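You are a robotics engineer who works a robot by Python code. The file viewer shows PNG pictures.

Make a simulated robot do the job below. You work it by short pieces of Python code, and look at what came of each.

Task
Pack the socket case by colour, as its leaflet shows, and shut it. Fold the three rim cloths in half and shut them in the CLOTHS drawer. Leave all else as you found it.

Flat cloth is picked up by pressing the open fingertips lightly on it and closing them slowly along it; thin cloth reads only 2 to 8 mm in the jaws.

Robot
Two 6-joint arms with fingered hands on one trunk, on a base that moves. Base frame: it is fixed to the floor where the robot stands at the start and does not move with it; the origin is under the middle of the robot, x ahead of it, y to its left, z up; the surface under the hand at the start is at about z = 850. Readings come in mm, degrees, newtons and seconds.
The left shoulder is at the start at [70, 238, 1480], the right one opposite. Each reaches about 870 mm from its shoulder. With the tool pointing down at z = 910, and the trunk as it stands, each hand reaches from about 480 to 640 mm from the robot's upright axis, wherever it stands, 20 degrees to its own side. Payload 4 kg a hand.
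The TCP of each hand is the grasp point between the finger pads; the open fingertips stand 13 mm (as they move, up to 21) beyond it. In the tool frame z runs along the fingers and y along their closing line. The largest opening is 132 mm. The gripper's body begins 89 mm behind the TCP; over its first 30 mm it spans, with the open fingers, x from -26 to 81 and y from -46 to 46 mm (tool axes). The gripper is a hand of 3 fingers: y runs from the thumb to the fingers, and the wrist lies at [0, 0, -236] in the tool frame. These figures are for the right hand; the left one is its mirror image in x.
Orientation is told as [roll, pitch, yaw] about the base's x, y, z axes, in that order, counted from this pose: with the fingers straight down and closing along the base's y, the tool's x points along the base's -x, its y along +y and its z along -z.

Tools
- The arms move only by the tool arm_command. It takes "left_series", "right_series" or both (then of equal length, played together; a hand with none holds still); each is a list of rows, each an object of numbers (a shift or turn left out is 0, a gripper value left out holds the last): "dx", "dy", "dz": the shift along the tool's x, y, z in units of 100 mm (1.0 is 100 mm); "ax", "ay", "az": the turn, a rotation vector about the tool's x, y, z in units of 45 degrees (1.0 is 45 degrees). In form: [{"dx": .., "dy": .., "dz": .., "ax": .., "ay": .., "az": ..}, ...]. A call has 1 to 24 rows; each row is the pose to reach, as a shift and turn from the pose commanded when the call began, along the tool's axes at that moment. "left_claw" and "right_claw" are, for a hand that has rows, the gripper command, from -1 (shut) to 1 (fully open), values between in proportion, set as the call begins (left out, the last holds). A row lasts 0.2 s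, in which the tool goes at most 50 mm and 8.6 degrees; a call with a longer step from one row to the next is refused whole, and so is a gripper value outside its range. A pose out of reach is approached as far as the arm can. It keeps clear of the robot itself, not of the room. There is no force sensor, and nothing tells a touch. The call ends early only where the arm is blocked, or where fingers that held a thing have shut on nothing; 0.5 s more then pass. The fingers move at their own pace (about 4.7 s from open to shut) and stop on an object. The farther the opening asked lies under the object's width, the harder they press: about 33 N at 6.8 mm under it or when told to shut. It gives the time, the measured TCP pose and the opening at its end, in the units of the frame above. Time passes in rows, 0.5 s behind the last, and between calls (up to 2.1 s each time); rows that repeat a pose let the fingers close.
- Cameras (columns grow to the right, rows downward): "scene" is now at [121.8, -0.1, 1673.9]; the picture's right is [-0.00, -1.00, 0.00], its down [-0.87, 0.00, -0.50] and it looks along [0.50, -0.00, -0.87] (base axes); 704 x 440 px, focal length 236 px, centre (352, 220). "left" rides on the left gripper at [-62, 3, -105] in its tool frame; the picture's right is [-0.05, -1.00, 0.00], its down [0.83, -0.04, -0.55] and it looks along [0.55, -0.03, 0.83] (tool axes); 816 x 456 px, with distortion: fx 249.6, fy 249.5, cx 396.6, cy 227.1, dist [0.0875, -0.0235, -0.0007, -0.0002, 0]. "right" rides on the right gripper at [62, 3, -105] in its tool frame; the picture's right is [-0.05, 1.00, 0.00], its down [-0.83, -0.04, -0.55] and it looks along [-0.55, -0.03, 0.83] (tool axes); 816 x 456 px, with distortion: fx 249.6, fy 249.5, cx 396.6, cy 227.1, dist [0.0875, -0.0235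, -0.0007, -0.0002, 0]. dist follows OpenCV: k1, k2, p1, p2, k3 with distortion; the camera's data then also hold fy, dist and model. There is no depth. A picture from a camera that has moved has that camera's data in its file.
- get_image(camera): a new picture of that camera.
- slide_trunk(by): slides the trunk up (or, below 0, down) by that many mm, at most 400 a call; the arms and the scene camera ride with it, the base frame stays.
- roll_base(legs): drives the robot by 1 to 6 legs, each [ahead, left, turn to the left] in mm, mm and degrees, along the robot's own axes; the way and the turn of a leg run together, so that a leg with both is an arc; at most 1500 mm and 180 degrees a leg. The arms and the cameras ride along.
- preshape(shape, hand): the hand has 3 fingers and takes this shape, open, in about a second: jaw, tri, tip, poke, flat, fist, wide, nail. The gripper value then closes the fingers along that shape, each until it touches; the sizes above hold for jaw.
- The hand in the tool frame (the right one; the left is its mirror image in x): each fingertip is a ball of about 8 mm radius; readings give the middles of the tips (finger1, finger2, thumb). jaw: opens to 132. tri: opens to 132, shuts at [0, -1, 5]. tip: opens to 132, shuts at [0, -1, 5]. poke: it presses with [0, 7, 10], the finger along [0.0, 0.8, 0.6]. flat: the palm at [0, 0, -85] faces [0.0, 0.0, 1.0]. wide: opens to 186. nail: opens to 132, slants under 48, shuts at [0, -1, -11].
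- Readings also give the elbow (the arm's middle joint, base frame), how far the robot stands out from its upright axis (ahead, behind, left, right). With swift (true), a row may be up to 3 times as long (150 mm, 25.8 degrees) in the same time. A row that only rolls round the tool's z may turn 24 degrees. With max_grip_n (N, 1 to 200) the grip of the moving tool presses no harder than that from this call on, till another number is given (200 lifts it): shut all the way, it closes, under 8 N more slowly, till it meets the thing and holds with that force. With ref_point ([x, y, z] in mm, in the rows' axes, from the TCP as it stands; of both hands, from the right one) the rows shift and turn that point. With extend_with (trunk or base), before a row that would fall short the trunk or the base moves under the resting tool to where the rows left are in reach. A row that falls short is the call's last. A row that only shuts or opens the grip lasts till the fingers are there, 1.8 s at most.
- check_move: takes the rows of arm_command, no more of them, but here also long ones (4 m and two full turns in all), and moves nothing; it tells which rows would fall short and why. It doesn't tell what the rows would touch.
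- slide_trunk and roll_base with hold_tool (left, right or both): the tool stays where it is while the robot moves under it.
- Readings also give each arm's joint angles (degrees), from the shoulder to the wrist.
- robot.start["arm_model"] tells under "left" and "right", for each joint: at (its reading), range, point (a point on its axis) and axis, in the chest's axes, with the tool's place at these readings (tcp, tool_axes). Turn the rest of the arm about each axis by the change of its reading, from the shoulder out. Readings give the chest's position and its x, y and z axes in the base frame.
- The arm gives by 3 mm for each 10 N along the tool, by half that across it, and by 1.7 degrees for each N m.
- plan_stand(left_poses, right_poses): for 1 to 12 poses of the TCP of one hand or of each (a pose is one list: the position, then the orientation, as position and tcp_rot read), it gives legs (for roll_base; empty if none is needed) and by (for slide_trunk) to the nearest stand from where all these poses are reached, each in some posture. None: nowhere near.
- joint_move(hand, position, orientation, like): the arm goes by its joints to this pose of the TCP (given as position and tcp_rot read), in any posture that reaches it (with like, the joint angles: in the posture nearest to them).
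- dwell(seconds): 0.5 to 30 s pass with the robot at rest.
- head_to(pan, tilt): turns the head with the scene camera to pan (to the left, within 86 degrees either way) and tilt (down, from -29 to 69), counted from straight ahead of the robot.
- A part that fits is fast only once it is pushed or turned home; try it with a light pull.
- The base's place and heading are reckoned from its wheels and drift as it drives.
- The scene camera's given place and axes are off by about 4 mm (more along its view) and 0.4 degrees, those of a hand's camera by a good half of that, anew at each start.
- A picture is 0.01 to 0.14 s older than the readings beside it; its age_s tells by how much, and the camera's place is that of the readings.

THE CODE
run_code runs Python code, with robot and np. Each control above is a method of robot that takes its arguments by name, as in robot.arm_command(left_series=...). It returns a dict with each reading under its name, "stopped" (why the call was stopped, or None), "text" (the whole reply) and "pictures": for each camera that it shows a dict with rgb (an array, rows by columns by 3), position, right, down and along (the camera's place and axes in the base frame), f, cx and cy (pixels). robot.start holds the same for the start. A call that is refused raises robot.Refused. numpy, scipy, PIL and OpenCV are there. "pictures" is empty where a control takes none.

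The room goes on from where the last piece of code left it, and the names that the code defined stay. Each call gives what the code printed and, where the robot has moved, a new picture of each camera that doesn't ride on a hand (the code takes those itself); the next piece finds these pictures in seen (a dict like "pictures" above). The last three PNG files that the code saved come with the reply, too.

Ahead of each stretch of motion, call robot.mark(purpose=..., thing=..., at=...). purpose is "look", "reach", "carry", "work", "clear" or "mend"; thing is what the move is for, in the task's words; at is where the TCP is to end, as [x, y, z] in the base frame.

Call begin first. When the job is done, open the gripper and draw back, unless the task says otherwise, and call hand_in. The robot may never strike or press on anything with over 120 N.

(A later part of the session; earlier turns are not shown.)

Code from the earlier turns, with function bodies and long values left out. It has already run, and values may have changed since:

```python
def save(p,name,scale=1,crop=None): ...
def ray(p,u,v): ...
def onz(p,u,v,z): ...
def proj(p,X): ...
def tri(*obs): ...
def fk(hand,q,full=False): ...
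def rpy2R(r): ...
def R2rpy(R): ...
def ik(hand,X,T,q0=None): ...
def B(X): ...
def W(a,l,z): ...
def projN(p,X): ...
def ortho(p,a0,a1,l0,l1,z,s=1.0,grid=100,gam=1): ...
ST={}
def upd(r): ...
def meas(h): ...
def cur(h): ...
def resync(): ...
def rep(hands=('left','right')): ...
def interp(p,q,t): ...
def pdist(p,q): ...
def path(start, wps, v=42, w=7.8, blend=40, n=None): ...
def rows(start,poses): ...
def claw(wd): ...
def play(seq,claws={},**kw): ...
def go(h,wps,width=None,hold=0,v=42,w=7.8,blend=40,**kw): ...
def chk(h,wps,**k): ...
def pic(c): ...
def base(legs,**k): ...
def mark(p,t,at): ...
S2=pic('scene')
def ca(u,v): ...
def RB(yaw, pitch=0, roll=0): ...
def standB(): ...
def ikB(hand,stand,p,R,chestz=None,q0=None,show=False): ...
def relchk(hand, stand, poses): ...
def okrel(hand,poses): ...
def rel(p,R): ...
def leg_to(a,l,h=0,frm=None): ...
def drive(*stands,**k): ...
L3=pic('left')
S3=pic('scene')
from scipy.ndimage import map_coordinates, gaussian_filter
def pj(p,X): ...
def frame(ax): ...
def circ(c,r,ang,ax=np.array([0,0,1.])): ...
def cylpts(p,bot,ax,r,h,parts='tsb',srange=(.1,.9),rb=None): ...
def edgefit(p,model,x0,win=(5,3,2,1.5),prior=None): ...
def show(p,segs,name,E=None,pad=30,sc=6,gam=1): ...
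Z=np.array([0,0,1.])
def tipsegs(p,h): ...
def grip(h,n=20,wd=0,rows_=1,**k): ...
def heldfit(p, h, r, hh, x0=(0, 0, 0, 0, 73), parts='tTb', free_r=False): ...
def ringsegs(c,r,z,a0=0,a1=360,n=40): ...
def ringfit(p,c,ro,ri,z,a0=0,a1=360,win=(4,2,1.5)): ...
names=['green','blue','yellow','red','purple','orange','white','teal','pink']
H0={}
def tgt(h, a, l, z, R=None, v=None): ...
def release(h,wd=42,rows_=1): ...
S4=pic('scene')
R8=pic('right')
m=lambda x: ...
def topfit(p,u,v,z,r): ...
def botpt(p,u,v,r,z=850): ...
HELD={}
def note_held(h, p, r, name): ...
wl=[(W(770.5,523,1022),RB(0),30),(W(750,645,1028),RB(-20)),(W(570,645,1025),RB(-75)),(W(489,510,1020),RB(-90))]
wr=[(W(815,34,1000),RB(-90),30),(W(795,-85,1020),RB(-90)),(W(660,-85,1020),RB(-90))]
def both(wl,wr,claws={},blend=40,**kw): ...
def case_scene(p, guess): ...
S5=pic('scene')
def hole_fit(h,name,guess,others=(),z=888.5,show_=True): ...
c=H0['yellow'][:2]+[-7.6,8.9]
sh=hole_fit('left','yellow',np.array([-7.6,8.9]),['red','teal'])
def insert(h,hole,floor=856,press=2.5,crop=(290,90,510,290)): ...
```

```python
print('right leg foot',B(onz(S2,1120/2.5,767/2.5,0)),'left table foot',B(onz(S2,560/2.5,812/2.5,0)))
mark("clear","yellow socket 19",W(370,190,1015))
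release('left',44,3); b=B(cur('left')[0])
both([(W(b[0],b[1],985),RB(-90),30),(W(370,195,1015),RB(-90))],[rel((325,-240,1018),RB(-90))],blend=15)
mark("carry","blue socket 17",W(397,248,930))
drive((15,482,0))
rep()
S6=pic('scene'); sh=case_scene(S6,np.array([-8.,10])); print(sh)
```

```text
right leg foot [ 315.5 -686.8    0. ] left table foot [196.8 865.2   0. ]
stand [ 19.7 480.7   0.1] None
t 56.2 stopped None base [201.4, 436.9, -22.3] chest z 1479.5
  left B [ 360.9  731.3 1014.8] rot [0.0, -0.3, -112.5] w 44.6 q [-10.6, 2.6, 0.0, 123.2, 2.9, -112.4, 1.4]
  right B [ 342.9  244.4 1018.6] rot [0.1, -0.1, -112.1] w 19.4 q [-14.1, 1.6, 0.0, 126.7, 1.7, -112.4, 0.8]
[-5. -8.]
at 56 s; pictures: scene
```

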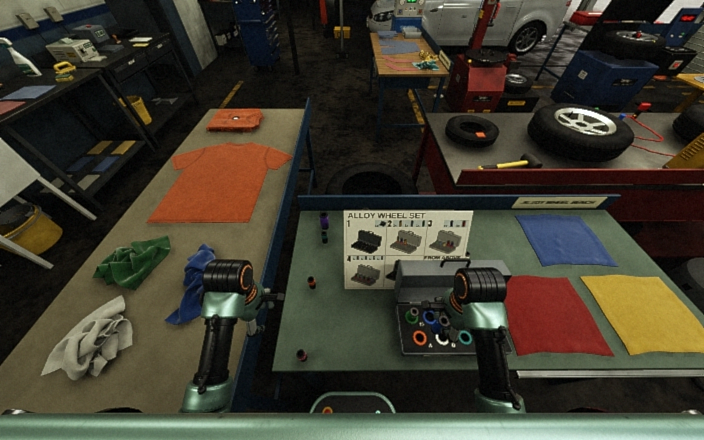

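```python
p=pic('right')
x,e,s=ringfit(p,H0['orange'][:2]+[-6,-8],20.5,13.5,888.5,win=(6,3,1.5)); print(x,e); g=x[:2]-H0['orange'][:2]; print(g)
show(p,s,'b.png',pad=120,gam=.6)
c=H0['blue'][:2]+g
if np.abs(g-[-5,-8]).max()<6 and e<.3:
    go('right',[(W(c[0]-12,c[1]-.8,1016),RB(-90),25),(W(c[0]+1,c[1]-.8,1005),RB(-90),20),(W(c[0]+1,c[1]-.8,981),RB(-90),20)],blend=10)
    rep(['right'])
    sh=hole_fit('right','blue',g,['orange'])
```

```text
[334.  280.1  20.3  14. ] 0.08970160843567171
[-7.2 -4.1]
off right dB [-0.3 -2.  -0.8] ang 0.3
t 57.7 stopped None base [201.5, 437.4, -22.3] chest z 1479.5
  right B [398.6 231.4 980.2] rot [0.0, 0.0, -112.1] w 19.4 q [-5.7, 3.8, 0.0, 111.9, 4.0, -106.0, 1.3]
blue [396.4 234.5  22.6  16.4] 0.11 shift [-8.7 -3.9]
orange [332.2 280.3  20.3  14.1] 0.1 shift [-8.9 -3.9]
socket bottom [397.6 232.2 907.2]
at 58 s; pictures: scene, b.png, a.png
```

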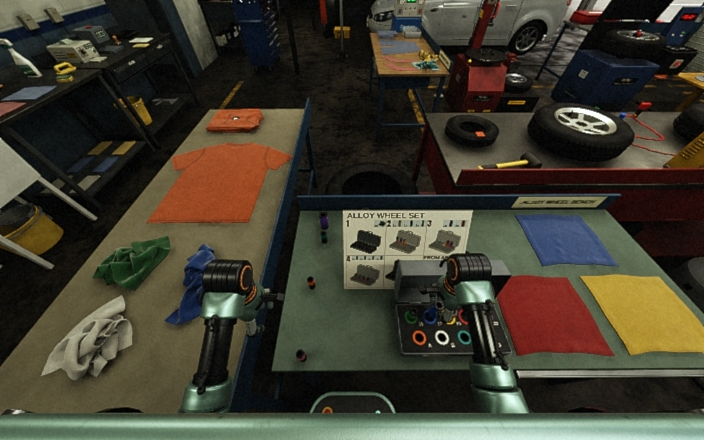

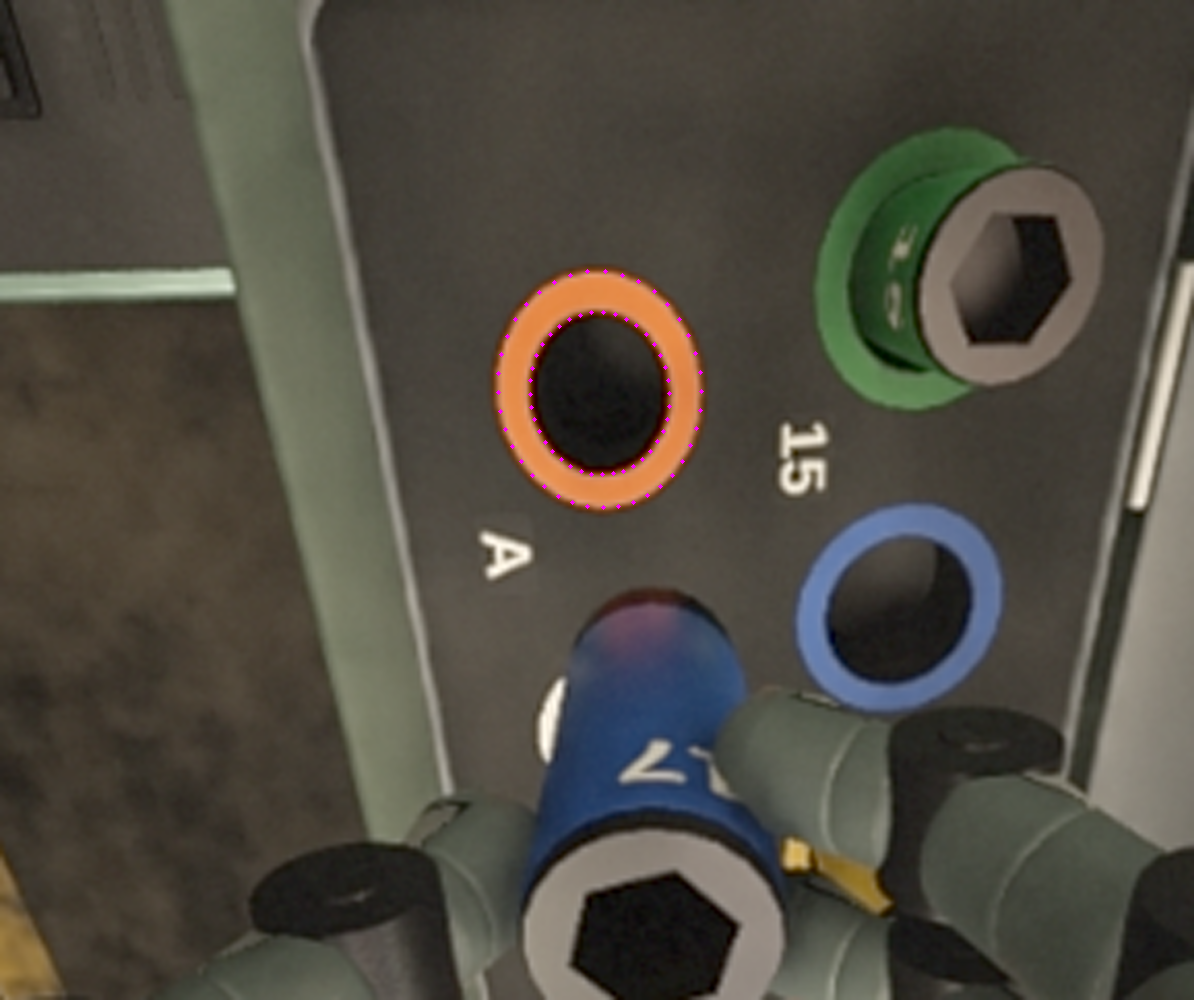

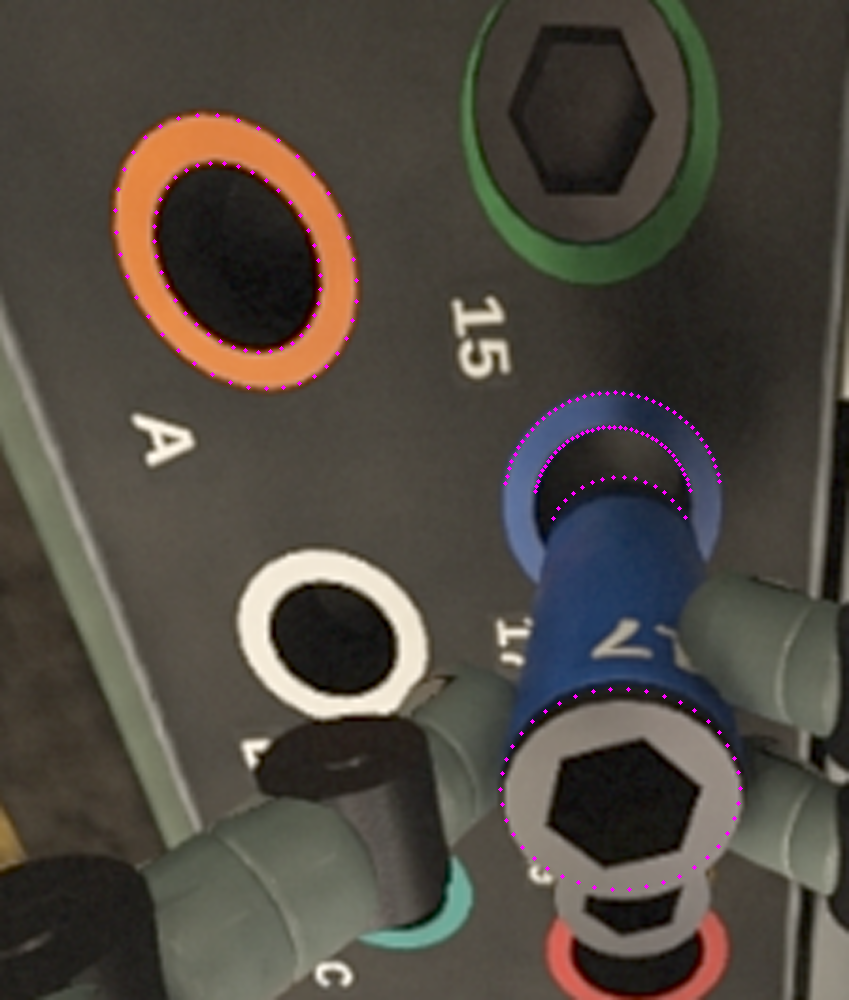

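```python
mark("work","blue socket 17",W(397.4,234.3,929))
insert('right',(396.3,235.0))
```

```text
off right dB [ 0.3 -1.6  2.9] ang 0.4
t 59.7 stopped None base [201.5, 437.3, -22.3] chest z 1479.7
  right B [397.9 234.6 929.4] rot [0.3, 0.0, -112.1] w 20.2 q [-6.7, 2.6, 0.0, 103.5, 2.6, -96.5, 0.4]
bottom z [397.3 235.4 856.4]
at 60 s; pictures: scene, a.png
```

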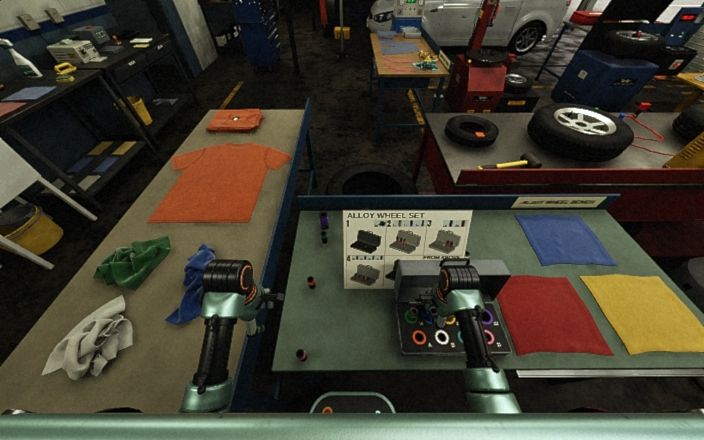

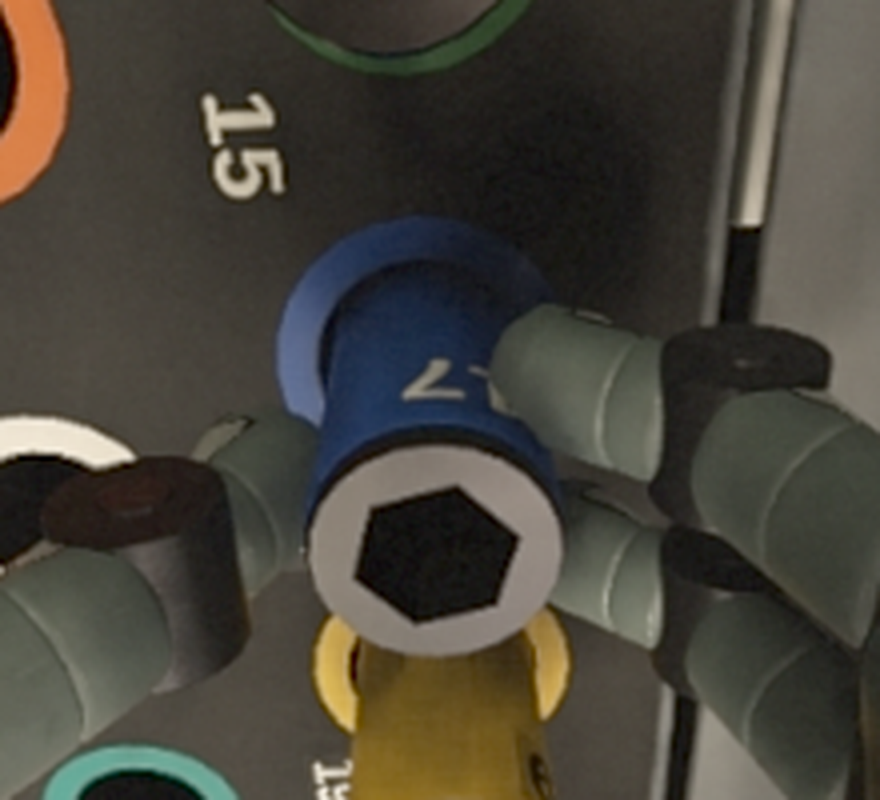

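```python
mark("clear","blue socket 17",W(360,11,1015))
release('right',42,3); b=B(cur('right')[0])
both([rel((400,440,1015),RB(0))],[(W(b[0],b[1],985),RB(-90),30),(W(370,200,1010),RB(-90)),rel((340,-470,1012),RB(-90))],claws={'left':claw(60)},blend=15)
mark("reach","red socket 21",W(823,435,1000))
drive((232,203,0))
rep()
S7=pic('scene'); 
for n,(u,v,z) in dict(purple=(601,652,935),red=(727,638,935),leafTL=(584,681,1120)).items(): print(n,pj(S7,onz(S4,u/2.5,v/2.5,z))*5-np.array([200,220])*5)
save(S7,'s.png',5,(200,220,440,420))
```

```text
off right dB [ 0.4 -2.  -0.8] ang 0.2
stand [219.1 217.    0.5] None
t 67.3 stopped None base [285.3, 117.1, -21.9] chest z 1479.5
  left B [ 625.1  652.8 1014.4] rot [0.0, 0.2, -22.0] w 59.8 q [-3.1, 43.4, 0.0, 101.1, 43.6, -95.0, 97.6]
  right B [ 571.3 -258.2 1010.2] rot [0.1, 0.1, -111.8] w 41.4 q [-23.6, 66.3, 0.0, 106.7, 60.9, -73.7, 15.8]
purple [[219.9 192.4]]
red [[469.2 166.4]]
leafTL [[188.9 246.3]]
at 67 s; pictures: scene, s.png
```

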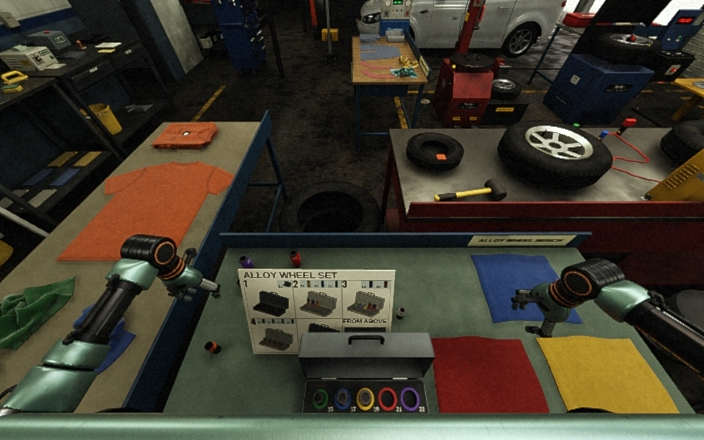

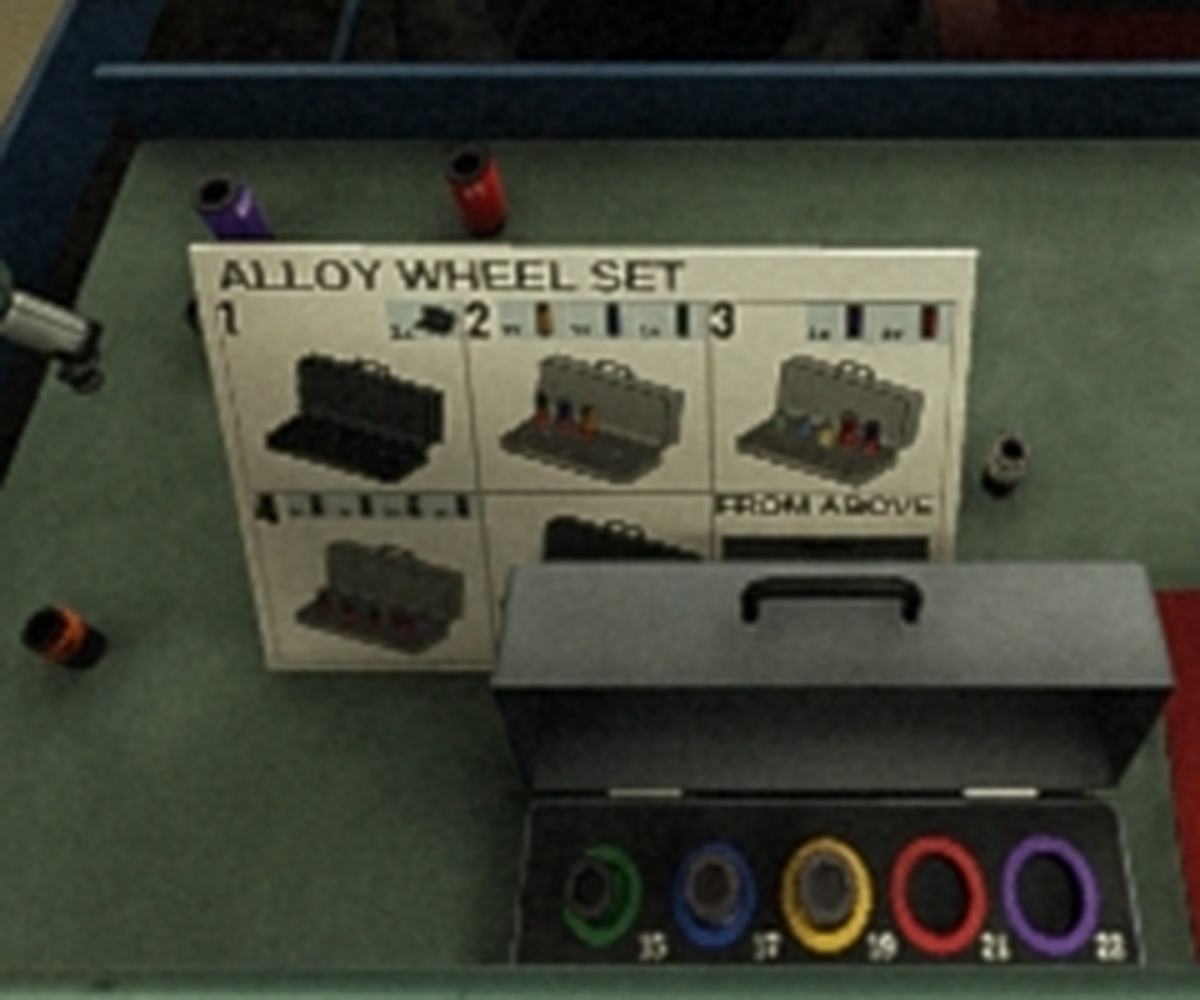

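```python
def findtop(h,guess,z,r,rng=8,name='a.png'):
    p=pic(h); im=gaussian_filter(np.sqrt(np.asarray(p['rgb']).astype(float))*16,(.6,.6,0)); best=None
    f=lambda Q:np.stack([map_coordinates(im[...,c],[Q[:,1]-.5,Q[:,0]-.5],order=1) for c in range(3)],-1)
    for da in np.arange(-rng,rng+.1,1):
        for dl in np.arange(-rng,rng+.1,1):
            c=(guess[0]+da,guess[1]+dl); g=np.minimum(np.linalg.norm(f(pj(p,ringsegs(c,r+1.2,z)))-f(pj(p,ringsegs(c,r-1.2,z))),axis=1),50).mean()
            if best is None or g>best[0]: best=(g,c)
    m=lambda x:[ringsegs(x,x[2],z)]
    x,e,E=edgefit(p,m,[*best[1],r],win=(2,1.5,1)); print('top',x,round(e,2),'TCP',B(meas(h)[0]))
    show(p,cylpts(p,W(x[0],x[1],850),Z,x[2],z-850,'tTsb'),name,pad=40,gam=.6 if h=='right' else 1); return x
w=[(W(790,645,1010),RB(0)),(W(823,435,995),RB(0))]
r=chk('left',w+[(W(823,435,922),RB(0))])
if 'fall short' not in r['text']:
    go('left',w,blend=70)
    x=findtop('left',(823.4,435.4),935,16.4)
```

```text
every row is in reach
left fingertips at the last pose, as now bent (base frame): [[952.0, 120.0, 918.0], [930.0, 130.0, 918.0], [912.0, 55.0, 919.0]]
top [822.8 436.9  16.9] 0.12 TCP [822.1 436.6 995.6]
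at 70 s; pictures: scene, a.png
```

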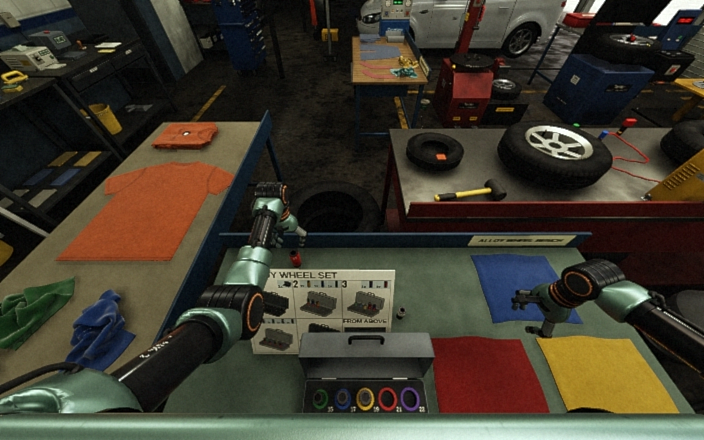

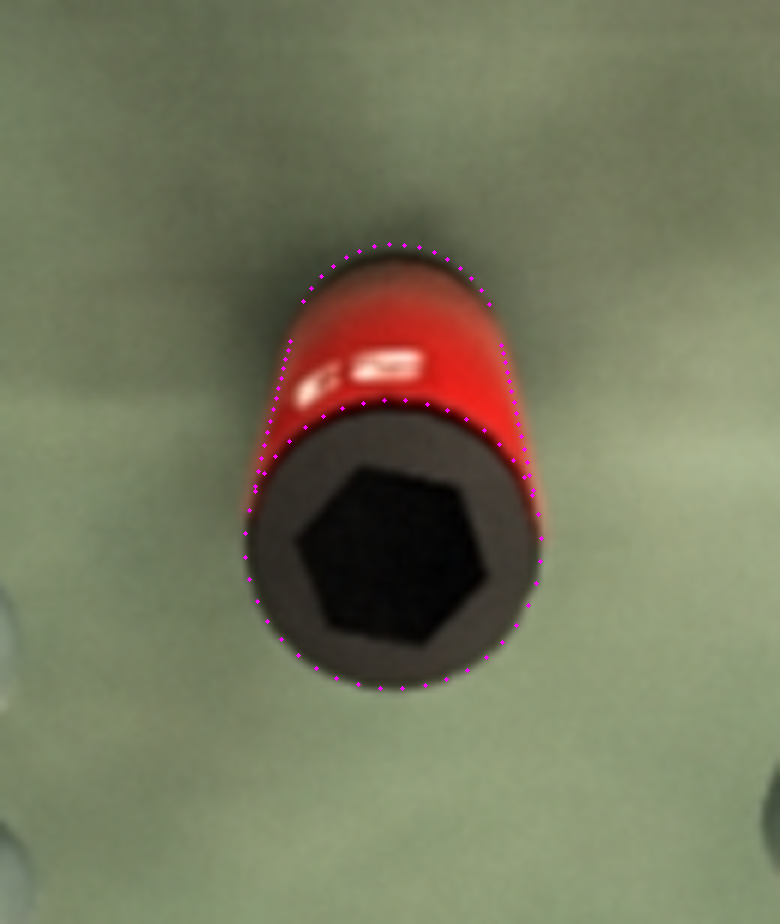

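```python
def pick(h,a,l,z,r,name,wd=None,n=20):
    go(h,[tgt(h,a,l,z+30,v=24),tgt(h,a,l,z,v=16)],blend=8,width=wd)
    grip(h,n); rep([h]); p=pic(h); s=note_held(h,p,r,name); show(p,s,'a.png',pad=70,sc=5,gam=.6 if h=='right' else 1)
pick('left',822.2,435.6,923,16.4,'red')
```

```text
off left dB [-0.8  2.1  1.2] ang 0.1
off left dB [-0.9  1.7  0.8] ang 0.1
grip 27.7 [[-12.3, 19.4, 5.2], [12.6, 21.2, 5.7], [0.3, -21.7, 3.9]] t 73.9
t 73.9 stopped None base [285.3, 117.1, -21.9] chest z 1479.5
  left B [822.2 435.7 923.8] rot [0.0, -0.1, -22.3] w 27.7 q [38.5, -2.0, 0.0, 41.1, -1.6, -79.4, 91.1]
red bottom in tool [ 0.2  0.  73.8] score 78
at 74 s; pictures: scene, a.png
```

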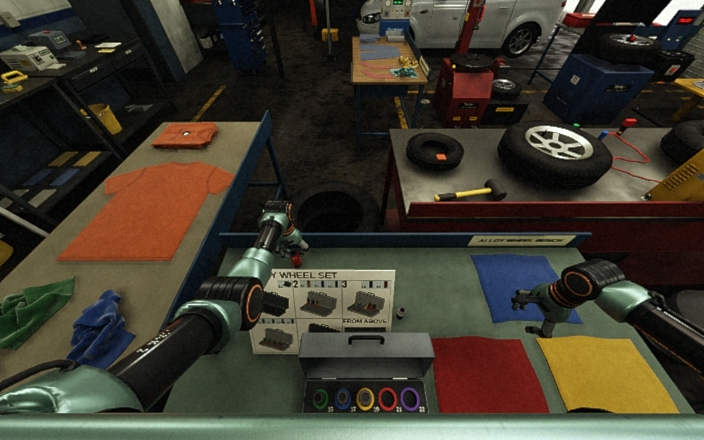

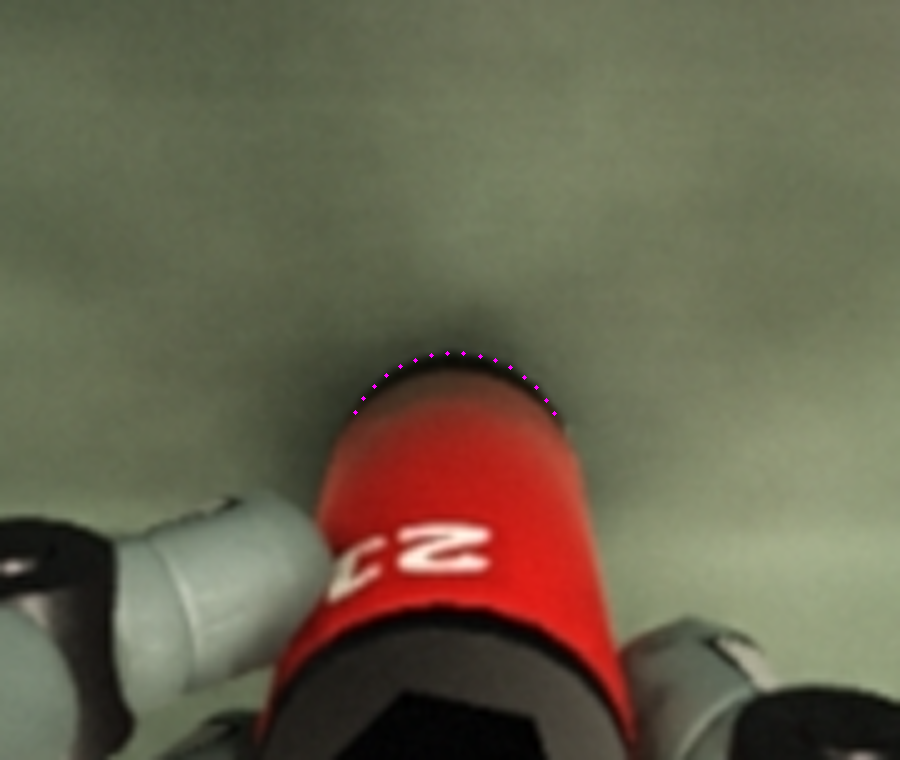

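```python
mark("carry","red socket 21",W(398,126,930))
w=[(W(822,436,1028),RB(0),30),(W(755,650,1032),RB(-15)),(W(560,650,1030),RB(-70)),(W(468,520,1030),RB(-90))]
r=chk('left',w)
if 'fall short' not in r['text']:
    go('left',w)
    drive((20,-125,0)); rep(['left'])
    S8=pic('scene'); sh=case_scene(S8,np.array([-8.,10])); print(sh)
    g=sh+[-.5,0]; c=H0['red'][:2]+g
    go('left',[(W(350,c[1],1010),RB(-90)),(W(c[0]-.5,c[1]-.3,1000),RB(-90),25),(W(c[0]-.5,c[1]-.3,981),RB(-90),20)],blend=15)
    rep(['left'])
    sh=hole_fit('left','red',g,['purple','pink'])
```

```text
every row is in reach
left fingertips at the last pose, as now bent (base frame): [[645.0, 286.0, 1025.0], [655.0, 308.0, 1025.0], [610.0, 313.0, 1026.0]]
off left dB [-1.6  1.7  0.4] ang 0.3
stand [  25.5 -106.     0.2] None
t 81.6 stopped None base [-16.8, -107.7, -22.2] chest z 1479.5
  left B [ 274.5  197.3 1028.8] rot [-0.1, 0.0, -112.5] w 26.6 q [-33.3, 39.4, 0.0, 138.0, 32.2, -96.4, 28.2]
[-8. 15.]
off left dB [-0.3 -2.   1.5] ang 0.2
t 84.1 stopped None base [-17.2, -108.1, -22.2] chest z 1479.5
  left B [396.6 127.7 982.5] rot [0.0, 0.2, -112.5] w 26.6 q [-7.7, 0.2, 0.0, 114.3, 0.1, -106.5, -0.1]
red [396.6 130.8  25.2  18.6] 0.11 shift [-9.2 15.9]
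purple [397.7  69.2  25.8  19.3] 0.11 shift [-8.5 16.1]
pink [333.6  83.5  20.5  13.9] 0.12 shift [-8.7 15.3]
socket bottom [396.6 128.2 908.7]
at 84 s; pictures: scene, a.png
```

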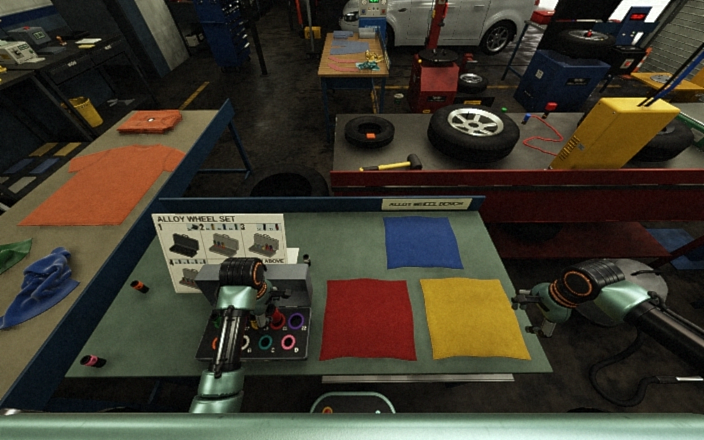

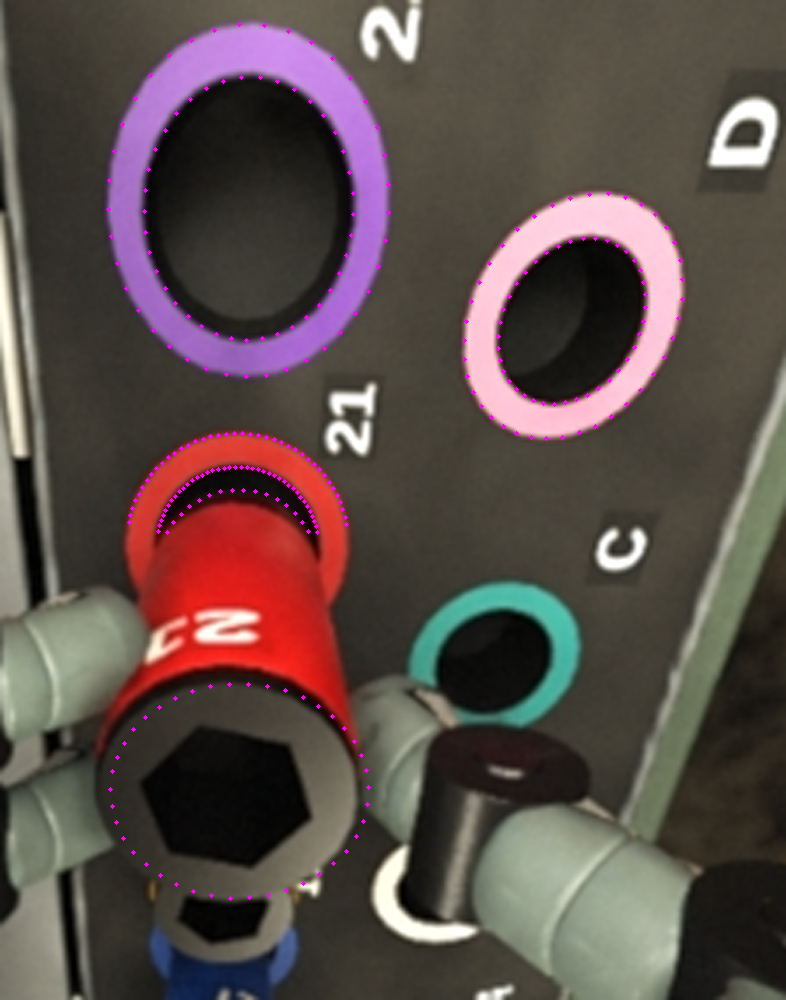

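```python
mark("work","red socket 21",W(396.5,130,929))
insert('left',(396.5,130.6))
```

```text
off left dB [-0.2 -1.4  3.7] ang 0.1
t 86.1 stopped None base [-17.2, -108.0, -22.2] chest z 1479.6
  left B [396.5 130.7 931. ] rot [0.0, 0.1, -112.5] w 26.6 q [-8.7, 0.8, 0.0, 105.8, 0.7, -97.0, 0.1]
bottom z [396.5 131.  857.2]
at 86 s; pictures: scene, a.png
```

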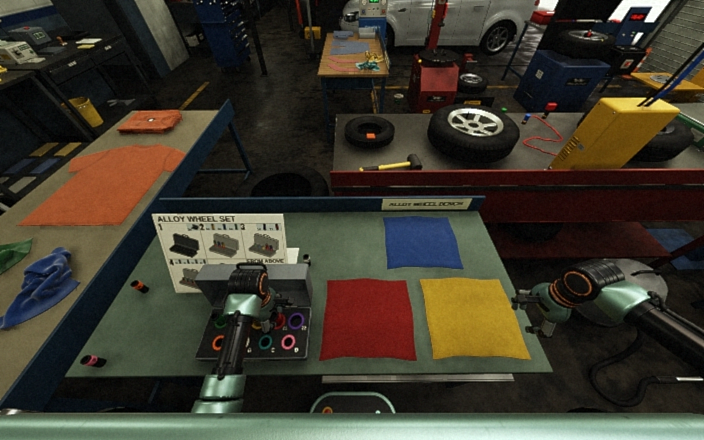

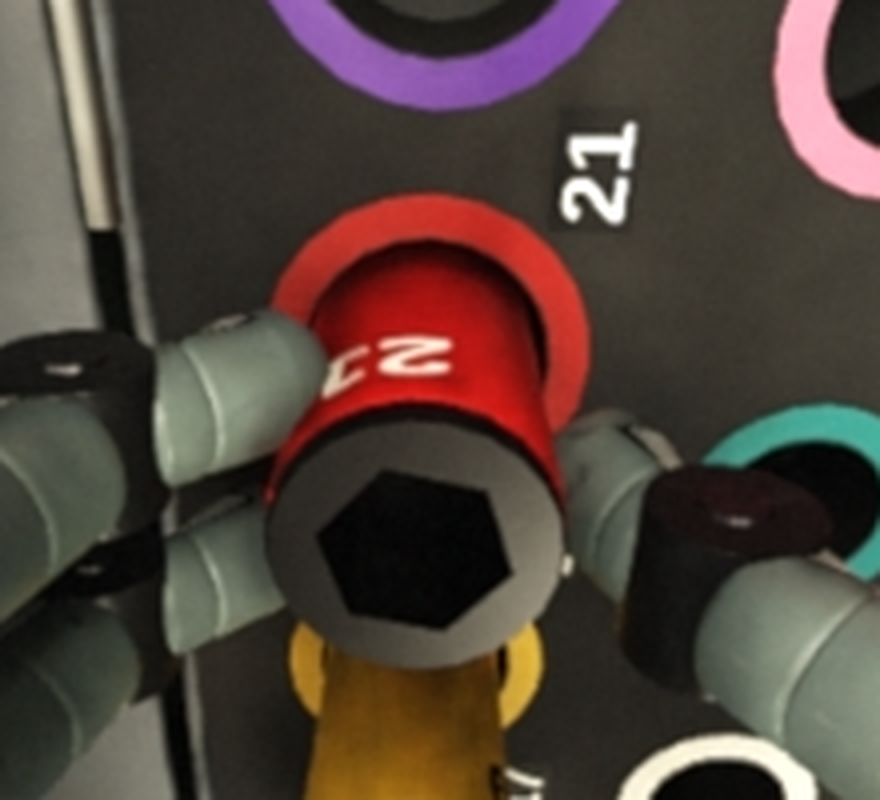

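```python
mark("clear","red socket 21",rel((345,400,1015),RB(0))[0])
release('left',47,3); b=B(cur('left')[0])
go('left',[(W(b[0],b[1],990),RB(-90),30),rel((345,400,1015),RB(-90))],blend=20)
mark("reach","purple socket 22",W(798,616,995))
drive((222,295,0)); rep()
w=[(W(740,665,1008),RB(-90)),(W(796,615,995),RB(-90))]
r=chk('left',w+[(W(796,615,922),RB(-90))])
if 'fall short' not in r['text']:
    go('left',w,blend=50,width=58)
    x=findtop('left',(797,614),935,17.2,rng=10)
```

```text
off left dB [-0.4 -1.4  1.4] ang 0.2
off left dB [-0.4 -1.7  2.2] ang 0.3
stand [218.  286.6  -0.2] None
t 92.3 stopped None base [310.8, 181.9, -22.6] chest z 1479.5
  left B [ 561.8  692.3 1016.6] rot [-0.1, 0.1, -112.2] w 46.4 q [-18.1, 51.7, 0.0, 115.7, 48.1, -88.7, 20.3]
  right B [ 561.4 -185.3 1011.5] rot [0.1, 0.0, -112.4] w 41.4 q [-23.5, 66.2, 0.0, 106.7, 60.8, -73.8, 15.7]
every row is in reach
left fingertips at the last pose, as now bent (base frame): [[993.0, 241.0, 918.0], [1002.0, 263.0, 918.0], [938.0, 276.0, 919.0]]
off left dB [ 0.  -2.1  0.7] ang 0.3
top [794.7 614.1  17.5] 0.11 TCP [796.  612.9 995.7]
at 94 s; pictures: scene, a.png
```

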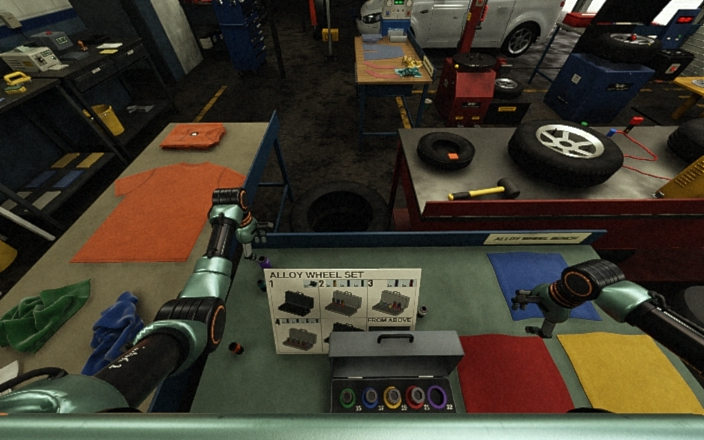

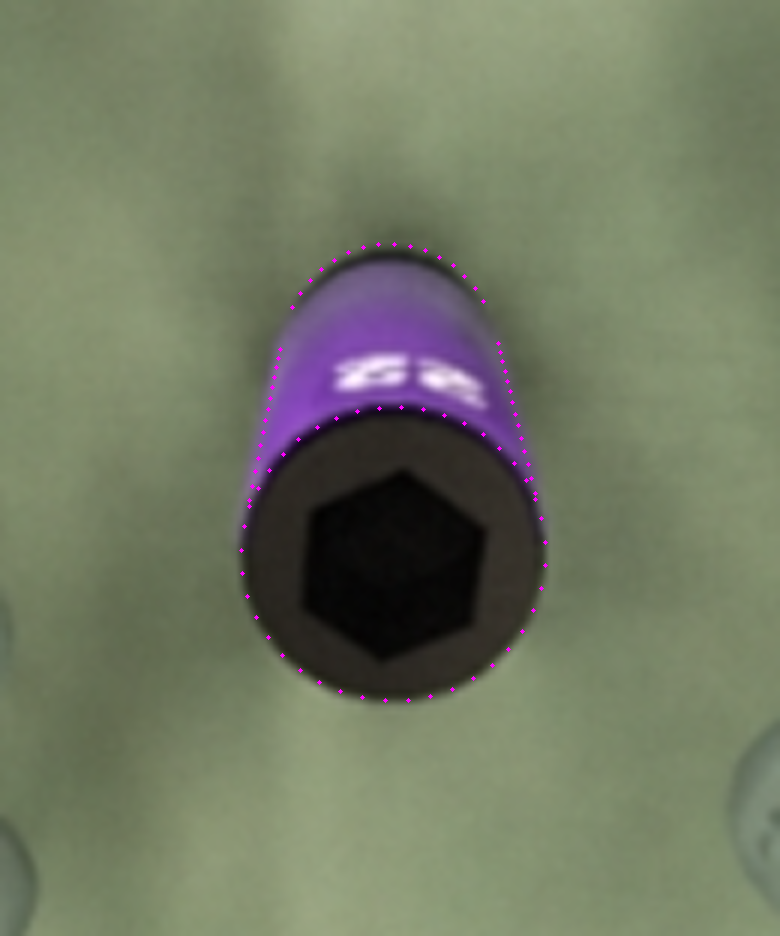

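```python
pick('left',793.4,614.6,923,17.0,'purple')
if 22<ST['left_grip_width']<34:
    import shutil; shutil.copy('a.png','b.png')
    mark("carry","purple socket 22",W(397,72,930))
    w=[(W(793.4,616,1020),RB(-90),30),(W(700,655,1030),RB(-90)),(W(560,650,1030),RB(-90)),(W(470,590,1028),RB(-90))]
    r=chk('left',w)
    if 'fall short' not in r['text']:
        go('left',w)
        drive((45,-275,0)); rep(['left'])
        S9=pic('scene'); sh=case_scene(S9,np.array([-8.,18])); print(sh)
        g=sh+[-1,0.5]; c=H0['purple'][:2]+g
        go('left',[(W(350,c[1],1010),RB(-90)),(W(c[0]-.5,c[1]-.3,1000),RB(-90),25),(W(c[0]-.5,c[1]-.3,981),RB(-90),20)],blend=15)
        rep(['left'])
        sh=hole_fit('left','purple',g,['pink'])
```

```text
grip 28.1 [[-11.4, 21.1, 5.3], [11.6, 21.2, 5.3], [-0.2, -20.7, 4.8]] t 97.8
t 97.8 stopped None base [310.9, 181.9, -22.6] chest z 1479.5
  left B [793.  615.7 923.3] rot [-0.1, 0.3, -112.3] w 28.1 q [32.2, 9.5, 0.0, 50.5, 7.9, -83.0, -5.8]
purple bottom in tool [-1.   1.  73.3] score 109
every row is in reach
left fingertips at the last pose, as now bent (base frame): [[673.0, 346.0, 1023.0], [683.0, 368.0, 1023.0], [638.0, 373.0, 1024.0]]
stand [  50.3 -263.7    0.3] None
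t 104.5 stopped None base [-54.0, -263.0, -22.1] chest z 1479.5
  left B [ 301.    38.4 1027.6] rot [-0.1, 0.1, -111.9] w 28.1 q [-31.8, 35.4, 0.0, 137.5, 29.7, -99.0, 25.9]
[-12.  15.]
off left dB [-0.9 -2.6  0.6] ang 0.3
t 106.0 stopped None base [-54.3, -263.2, -22.1] chest z 1479.5
  left B [391.8  65.7 981.6] rot [0.0, 0.3, -112.5] w 28.1 q [-14.3, 26.1, 0.0, 116.3, 25.3, -99.5, 11.1]
purple [393.8  69.8  25.8  19.2] 0.12 shift [-12.4  16.7]
pink [329.8  84.2  20.5  13.7] 0.02 shift [-12.6  16. ]
socket bottom [392.8  65.1 908.3]
at 106 s; pictures: scene, b.png, a.png
```

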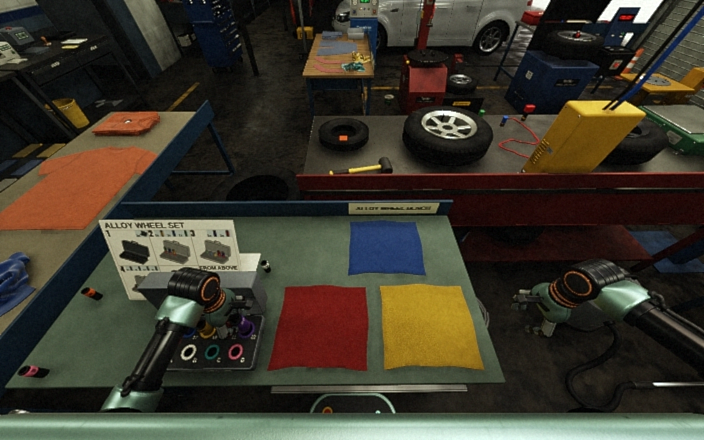

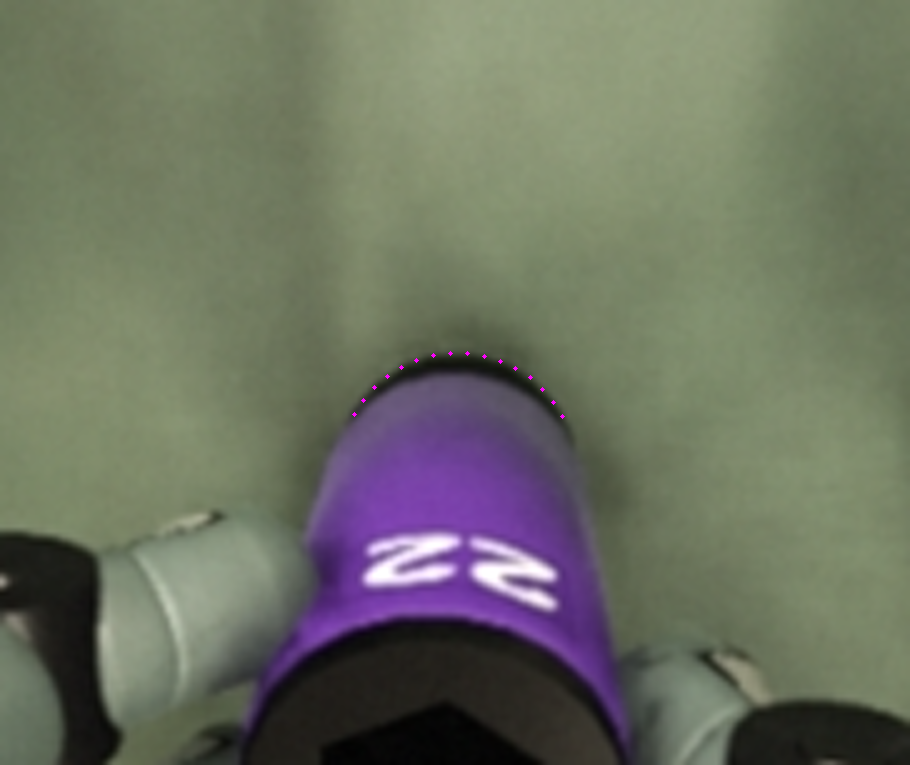

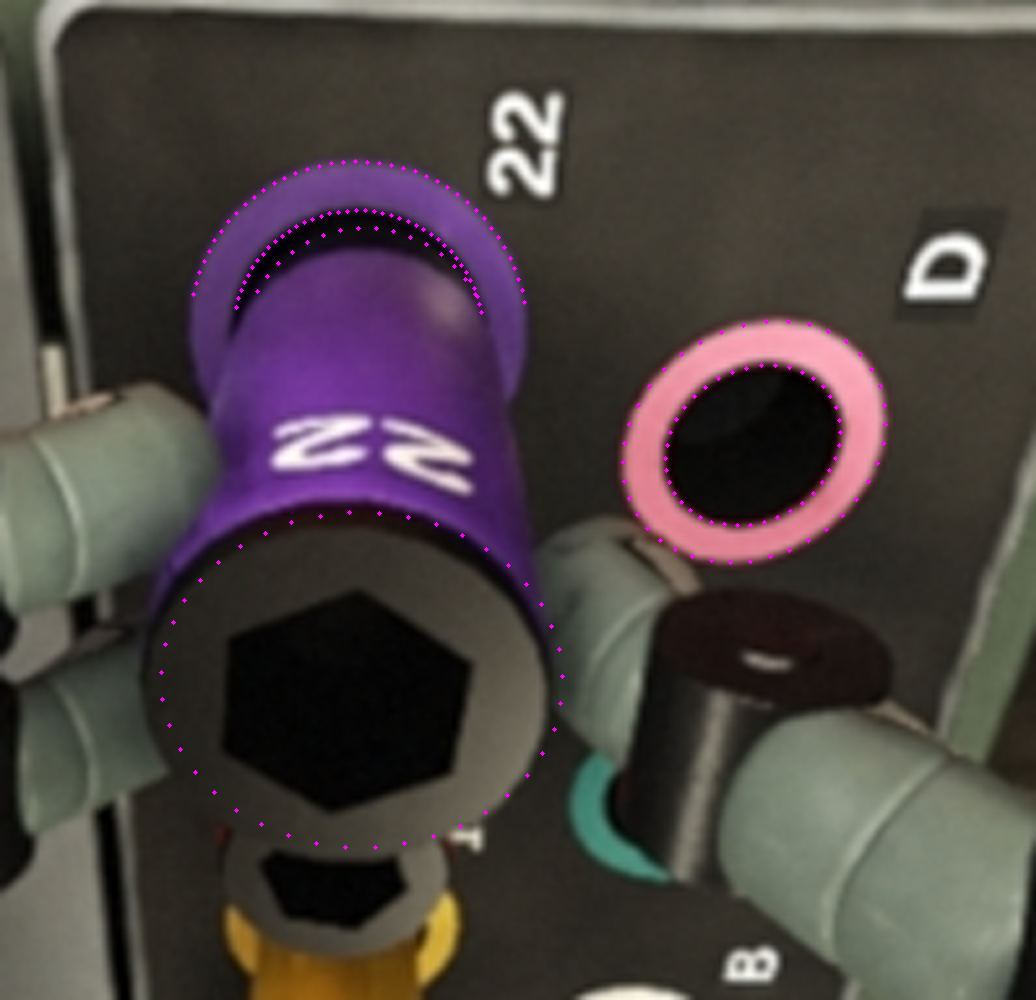

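```python
mark("work","purple socket 22",W(392.8,70.3,929))
insert('left',(393.6,69.6))
S9=pic('scene'); save(S9,'s.png',6,(130,210,330,390))
```

```text
off left dB [-0.6 -2.5  3.1] ang 0.4
t 108.1 stopped None base [-54.3, -263.2, -22.1] chest z 1479.6
  left B [392.8  70.3 929.9] rot [0.0, 0.4, -112.5] w 28.4 q [-14.2, 22.1, 0.0, 107.1, 21.1, -91.7, 6.1]
bottom z [393.8  69.8 856.6]
at 108 s; pictures: scene, a.png, s.png
```

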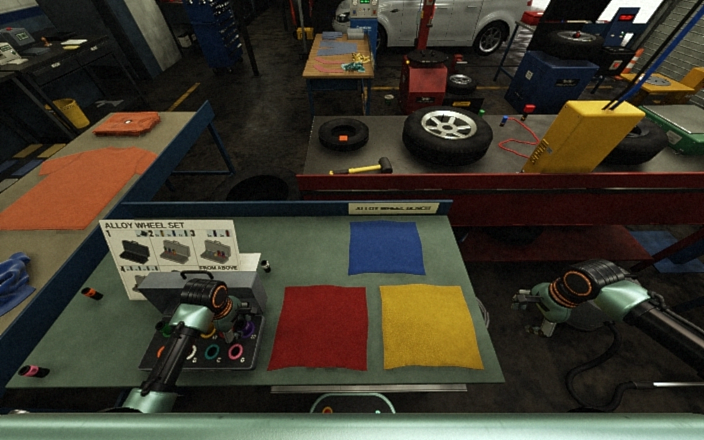

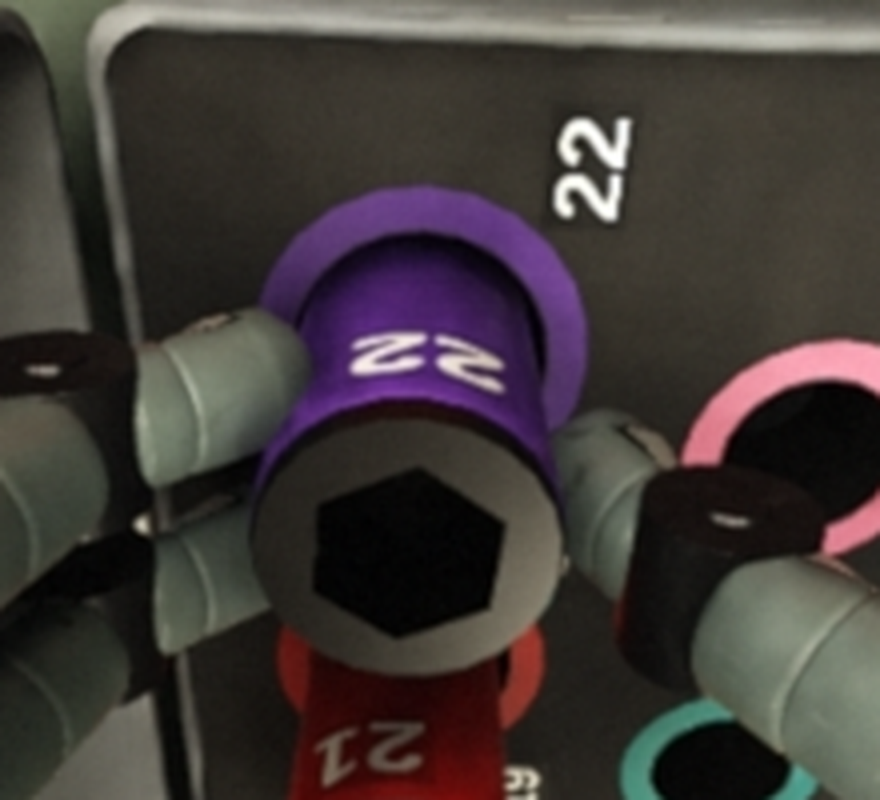

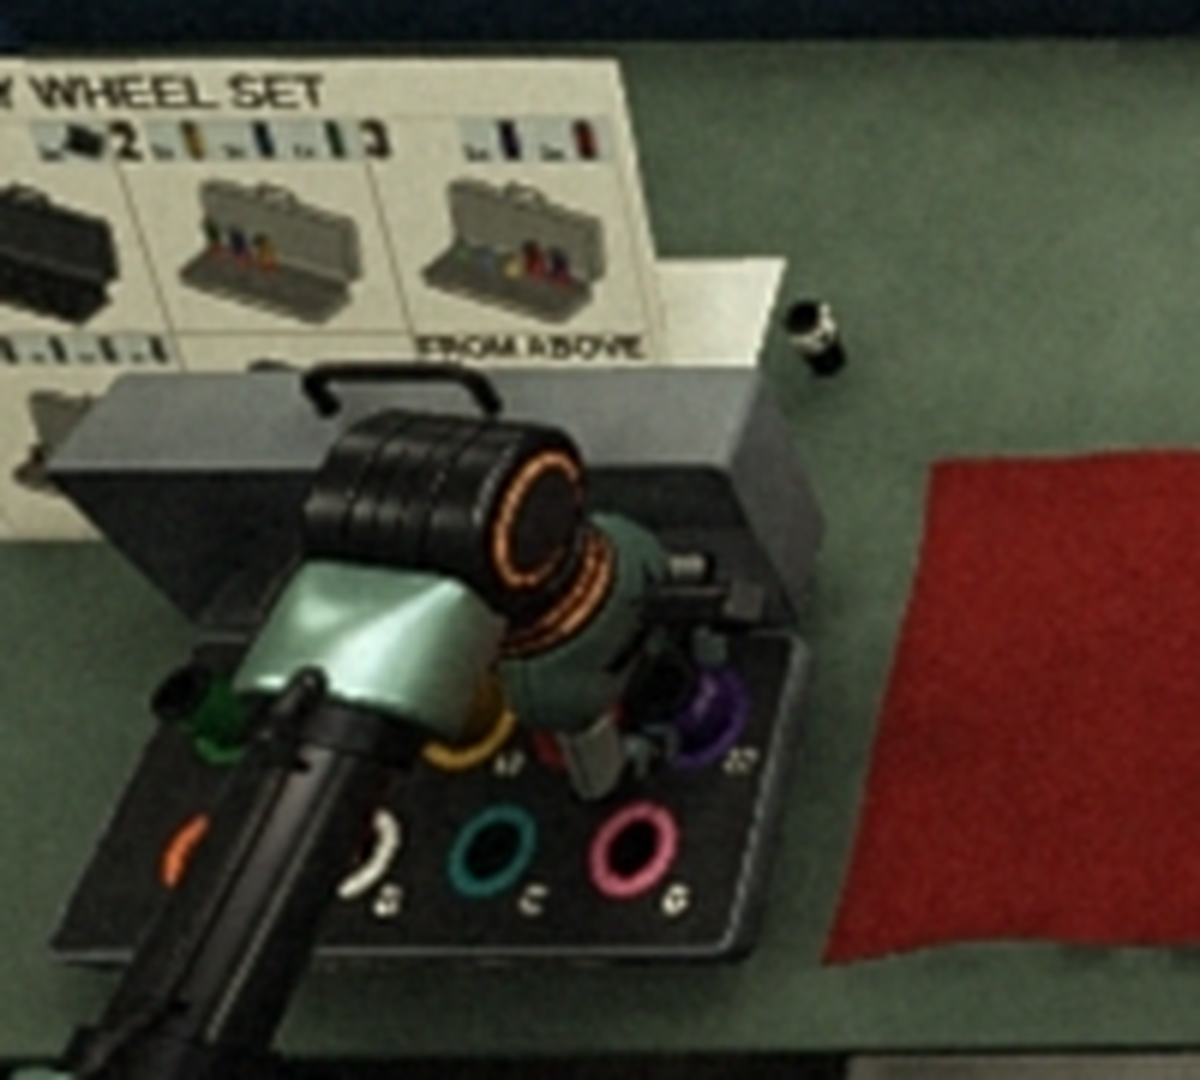

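```python
m=lambda x: cylpts(R8,W(x[0],x[1],850),Z,x[2],x[3],'tsb')
x,e,E=edgefit(R8,m,[617,57,12,65],win=(6,4,2,1.5)); print('white',x,e); show(R8,m(x),'a.png',gam=.5)
t=B(onz(L3,110/2,437/2,915))
m=lambda x: cylpts(L3,W(x[0],x[1],850),Z,x[2],x[3],'tsb')
x,e,E=edgefit(L3,m,[t[0],t[1],12,65],win=(6,4,2,1.5)); print('teal',x,e); show(L3,m(x),'b.png')
wk=B(onz(S9,130+803/6,210+320/6,915)); print('white',wk,'leaflet top right',B(onz(S9,130+617/6,210+60/6,1120)),'foot',B(onz(S9,130+786/6,210+259/6,852)))
print('lid rim right',B(onz(S9,130+730/6,210+467/6,1029)),'lid back right',B(onz(S9,130+762/6,210+368/6,1015)))
Rw=RB(-90,0,9)
b=B(cur('left')[0])
ww=[(W(b[0],b[1],990),RB(-90),30),(W(410,-35,1000),RB(-90)),(W(600,-35,995),RB(-90,0,5)),(W(wk[0],wk[1]-12,975),Rw)]
r=chk('left',ww+[(W(wk[0],wk[1],904),Rw)])
```

```text
white [615.   58.4  11.8  61.4] 0.22980317894427854
teal [723.9 614.   11.7  57.8] 0.2389507579000412
white [616.3  60.7 915. ] leaflet top right [ 653.6  107.9 1120. ] foot [699.3 110.6 852. ]
lid rim right [ 470.8   28.5 1029. ] lid back right [ 531.4   32.9 1015. ]
every row is in reach
left fingertips at the last pose, as now bent (base frame): [[607.0, -199.0, 898.0], [617.0, -178.0, 902.0], [571.0, -172.0, 901.0]]
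at 108 s; pictures: scene, a.png, b.png
```

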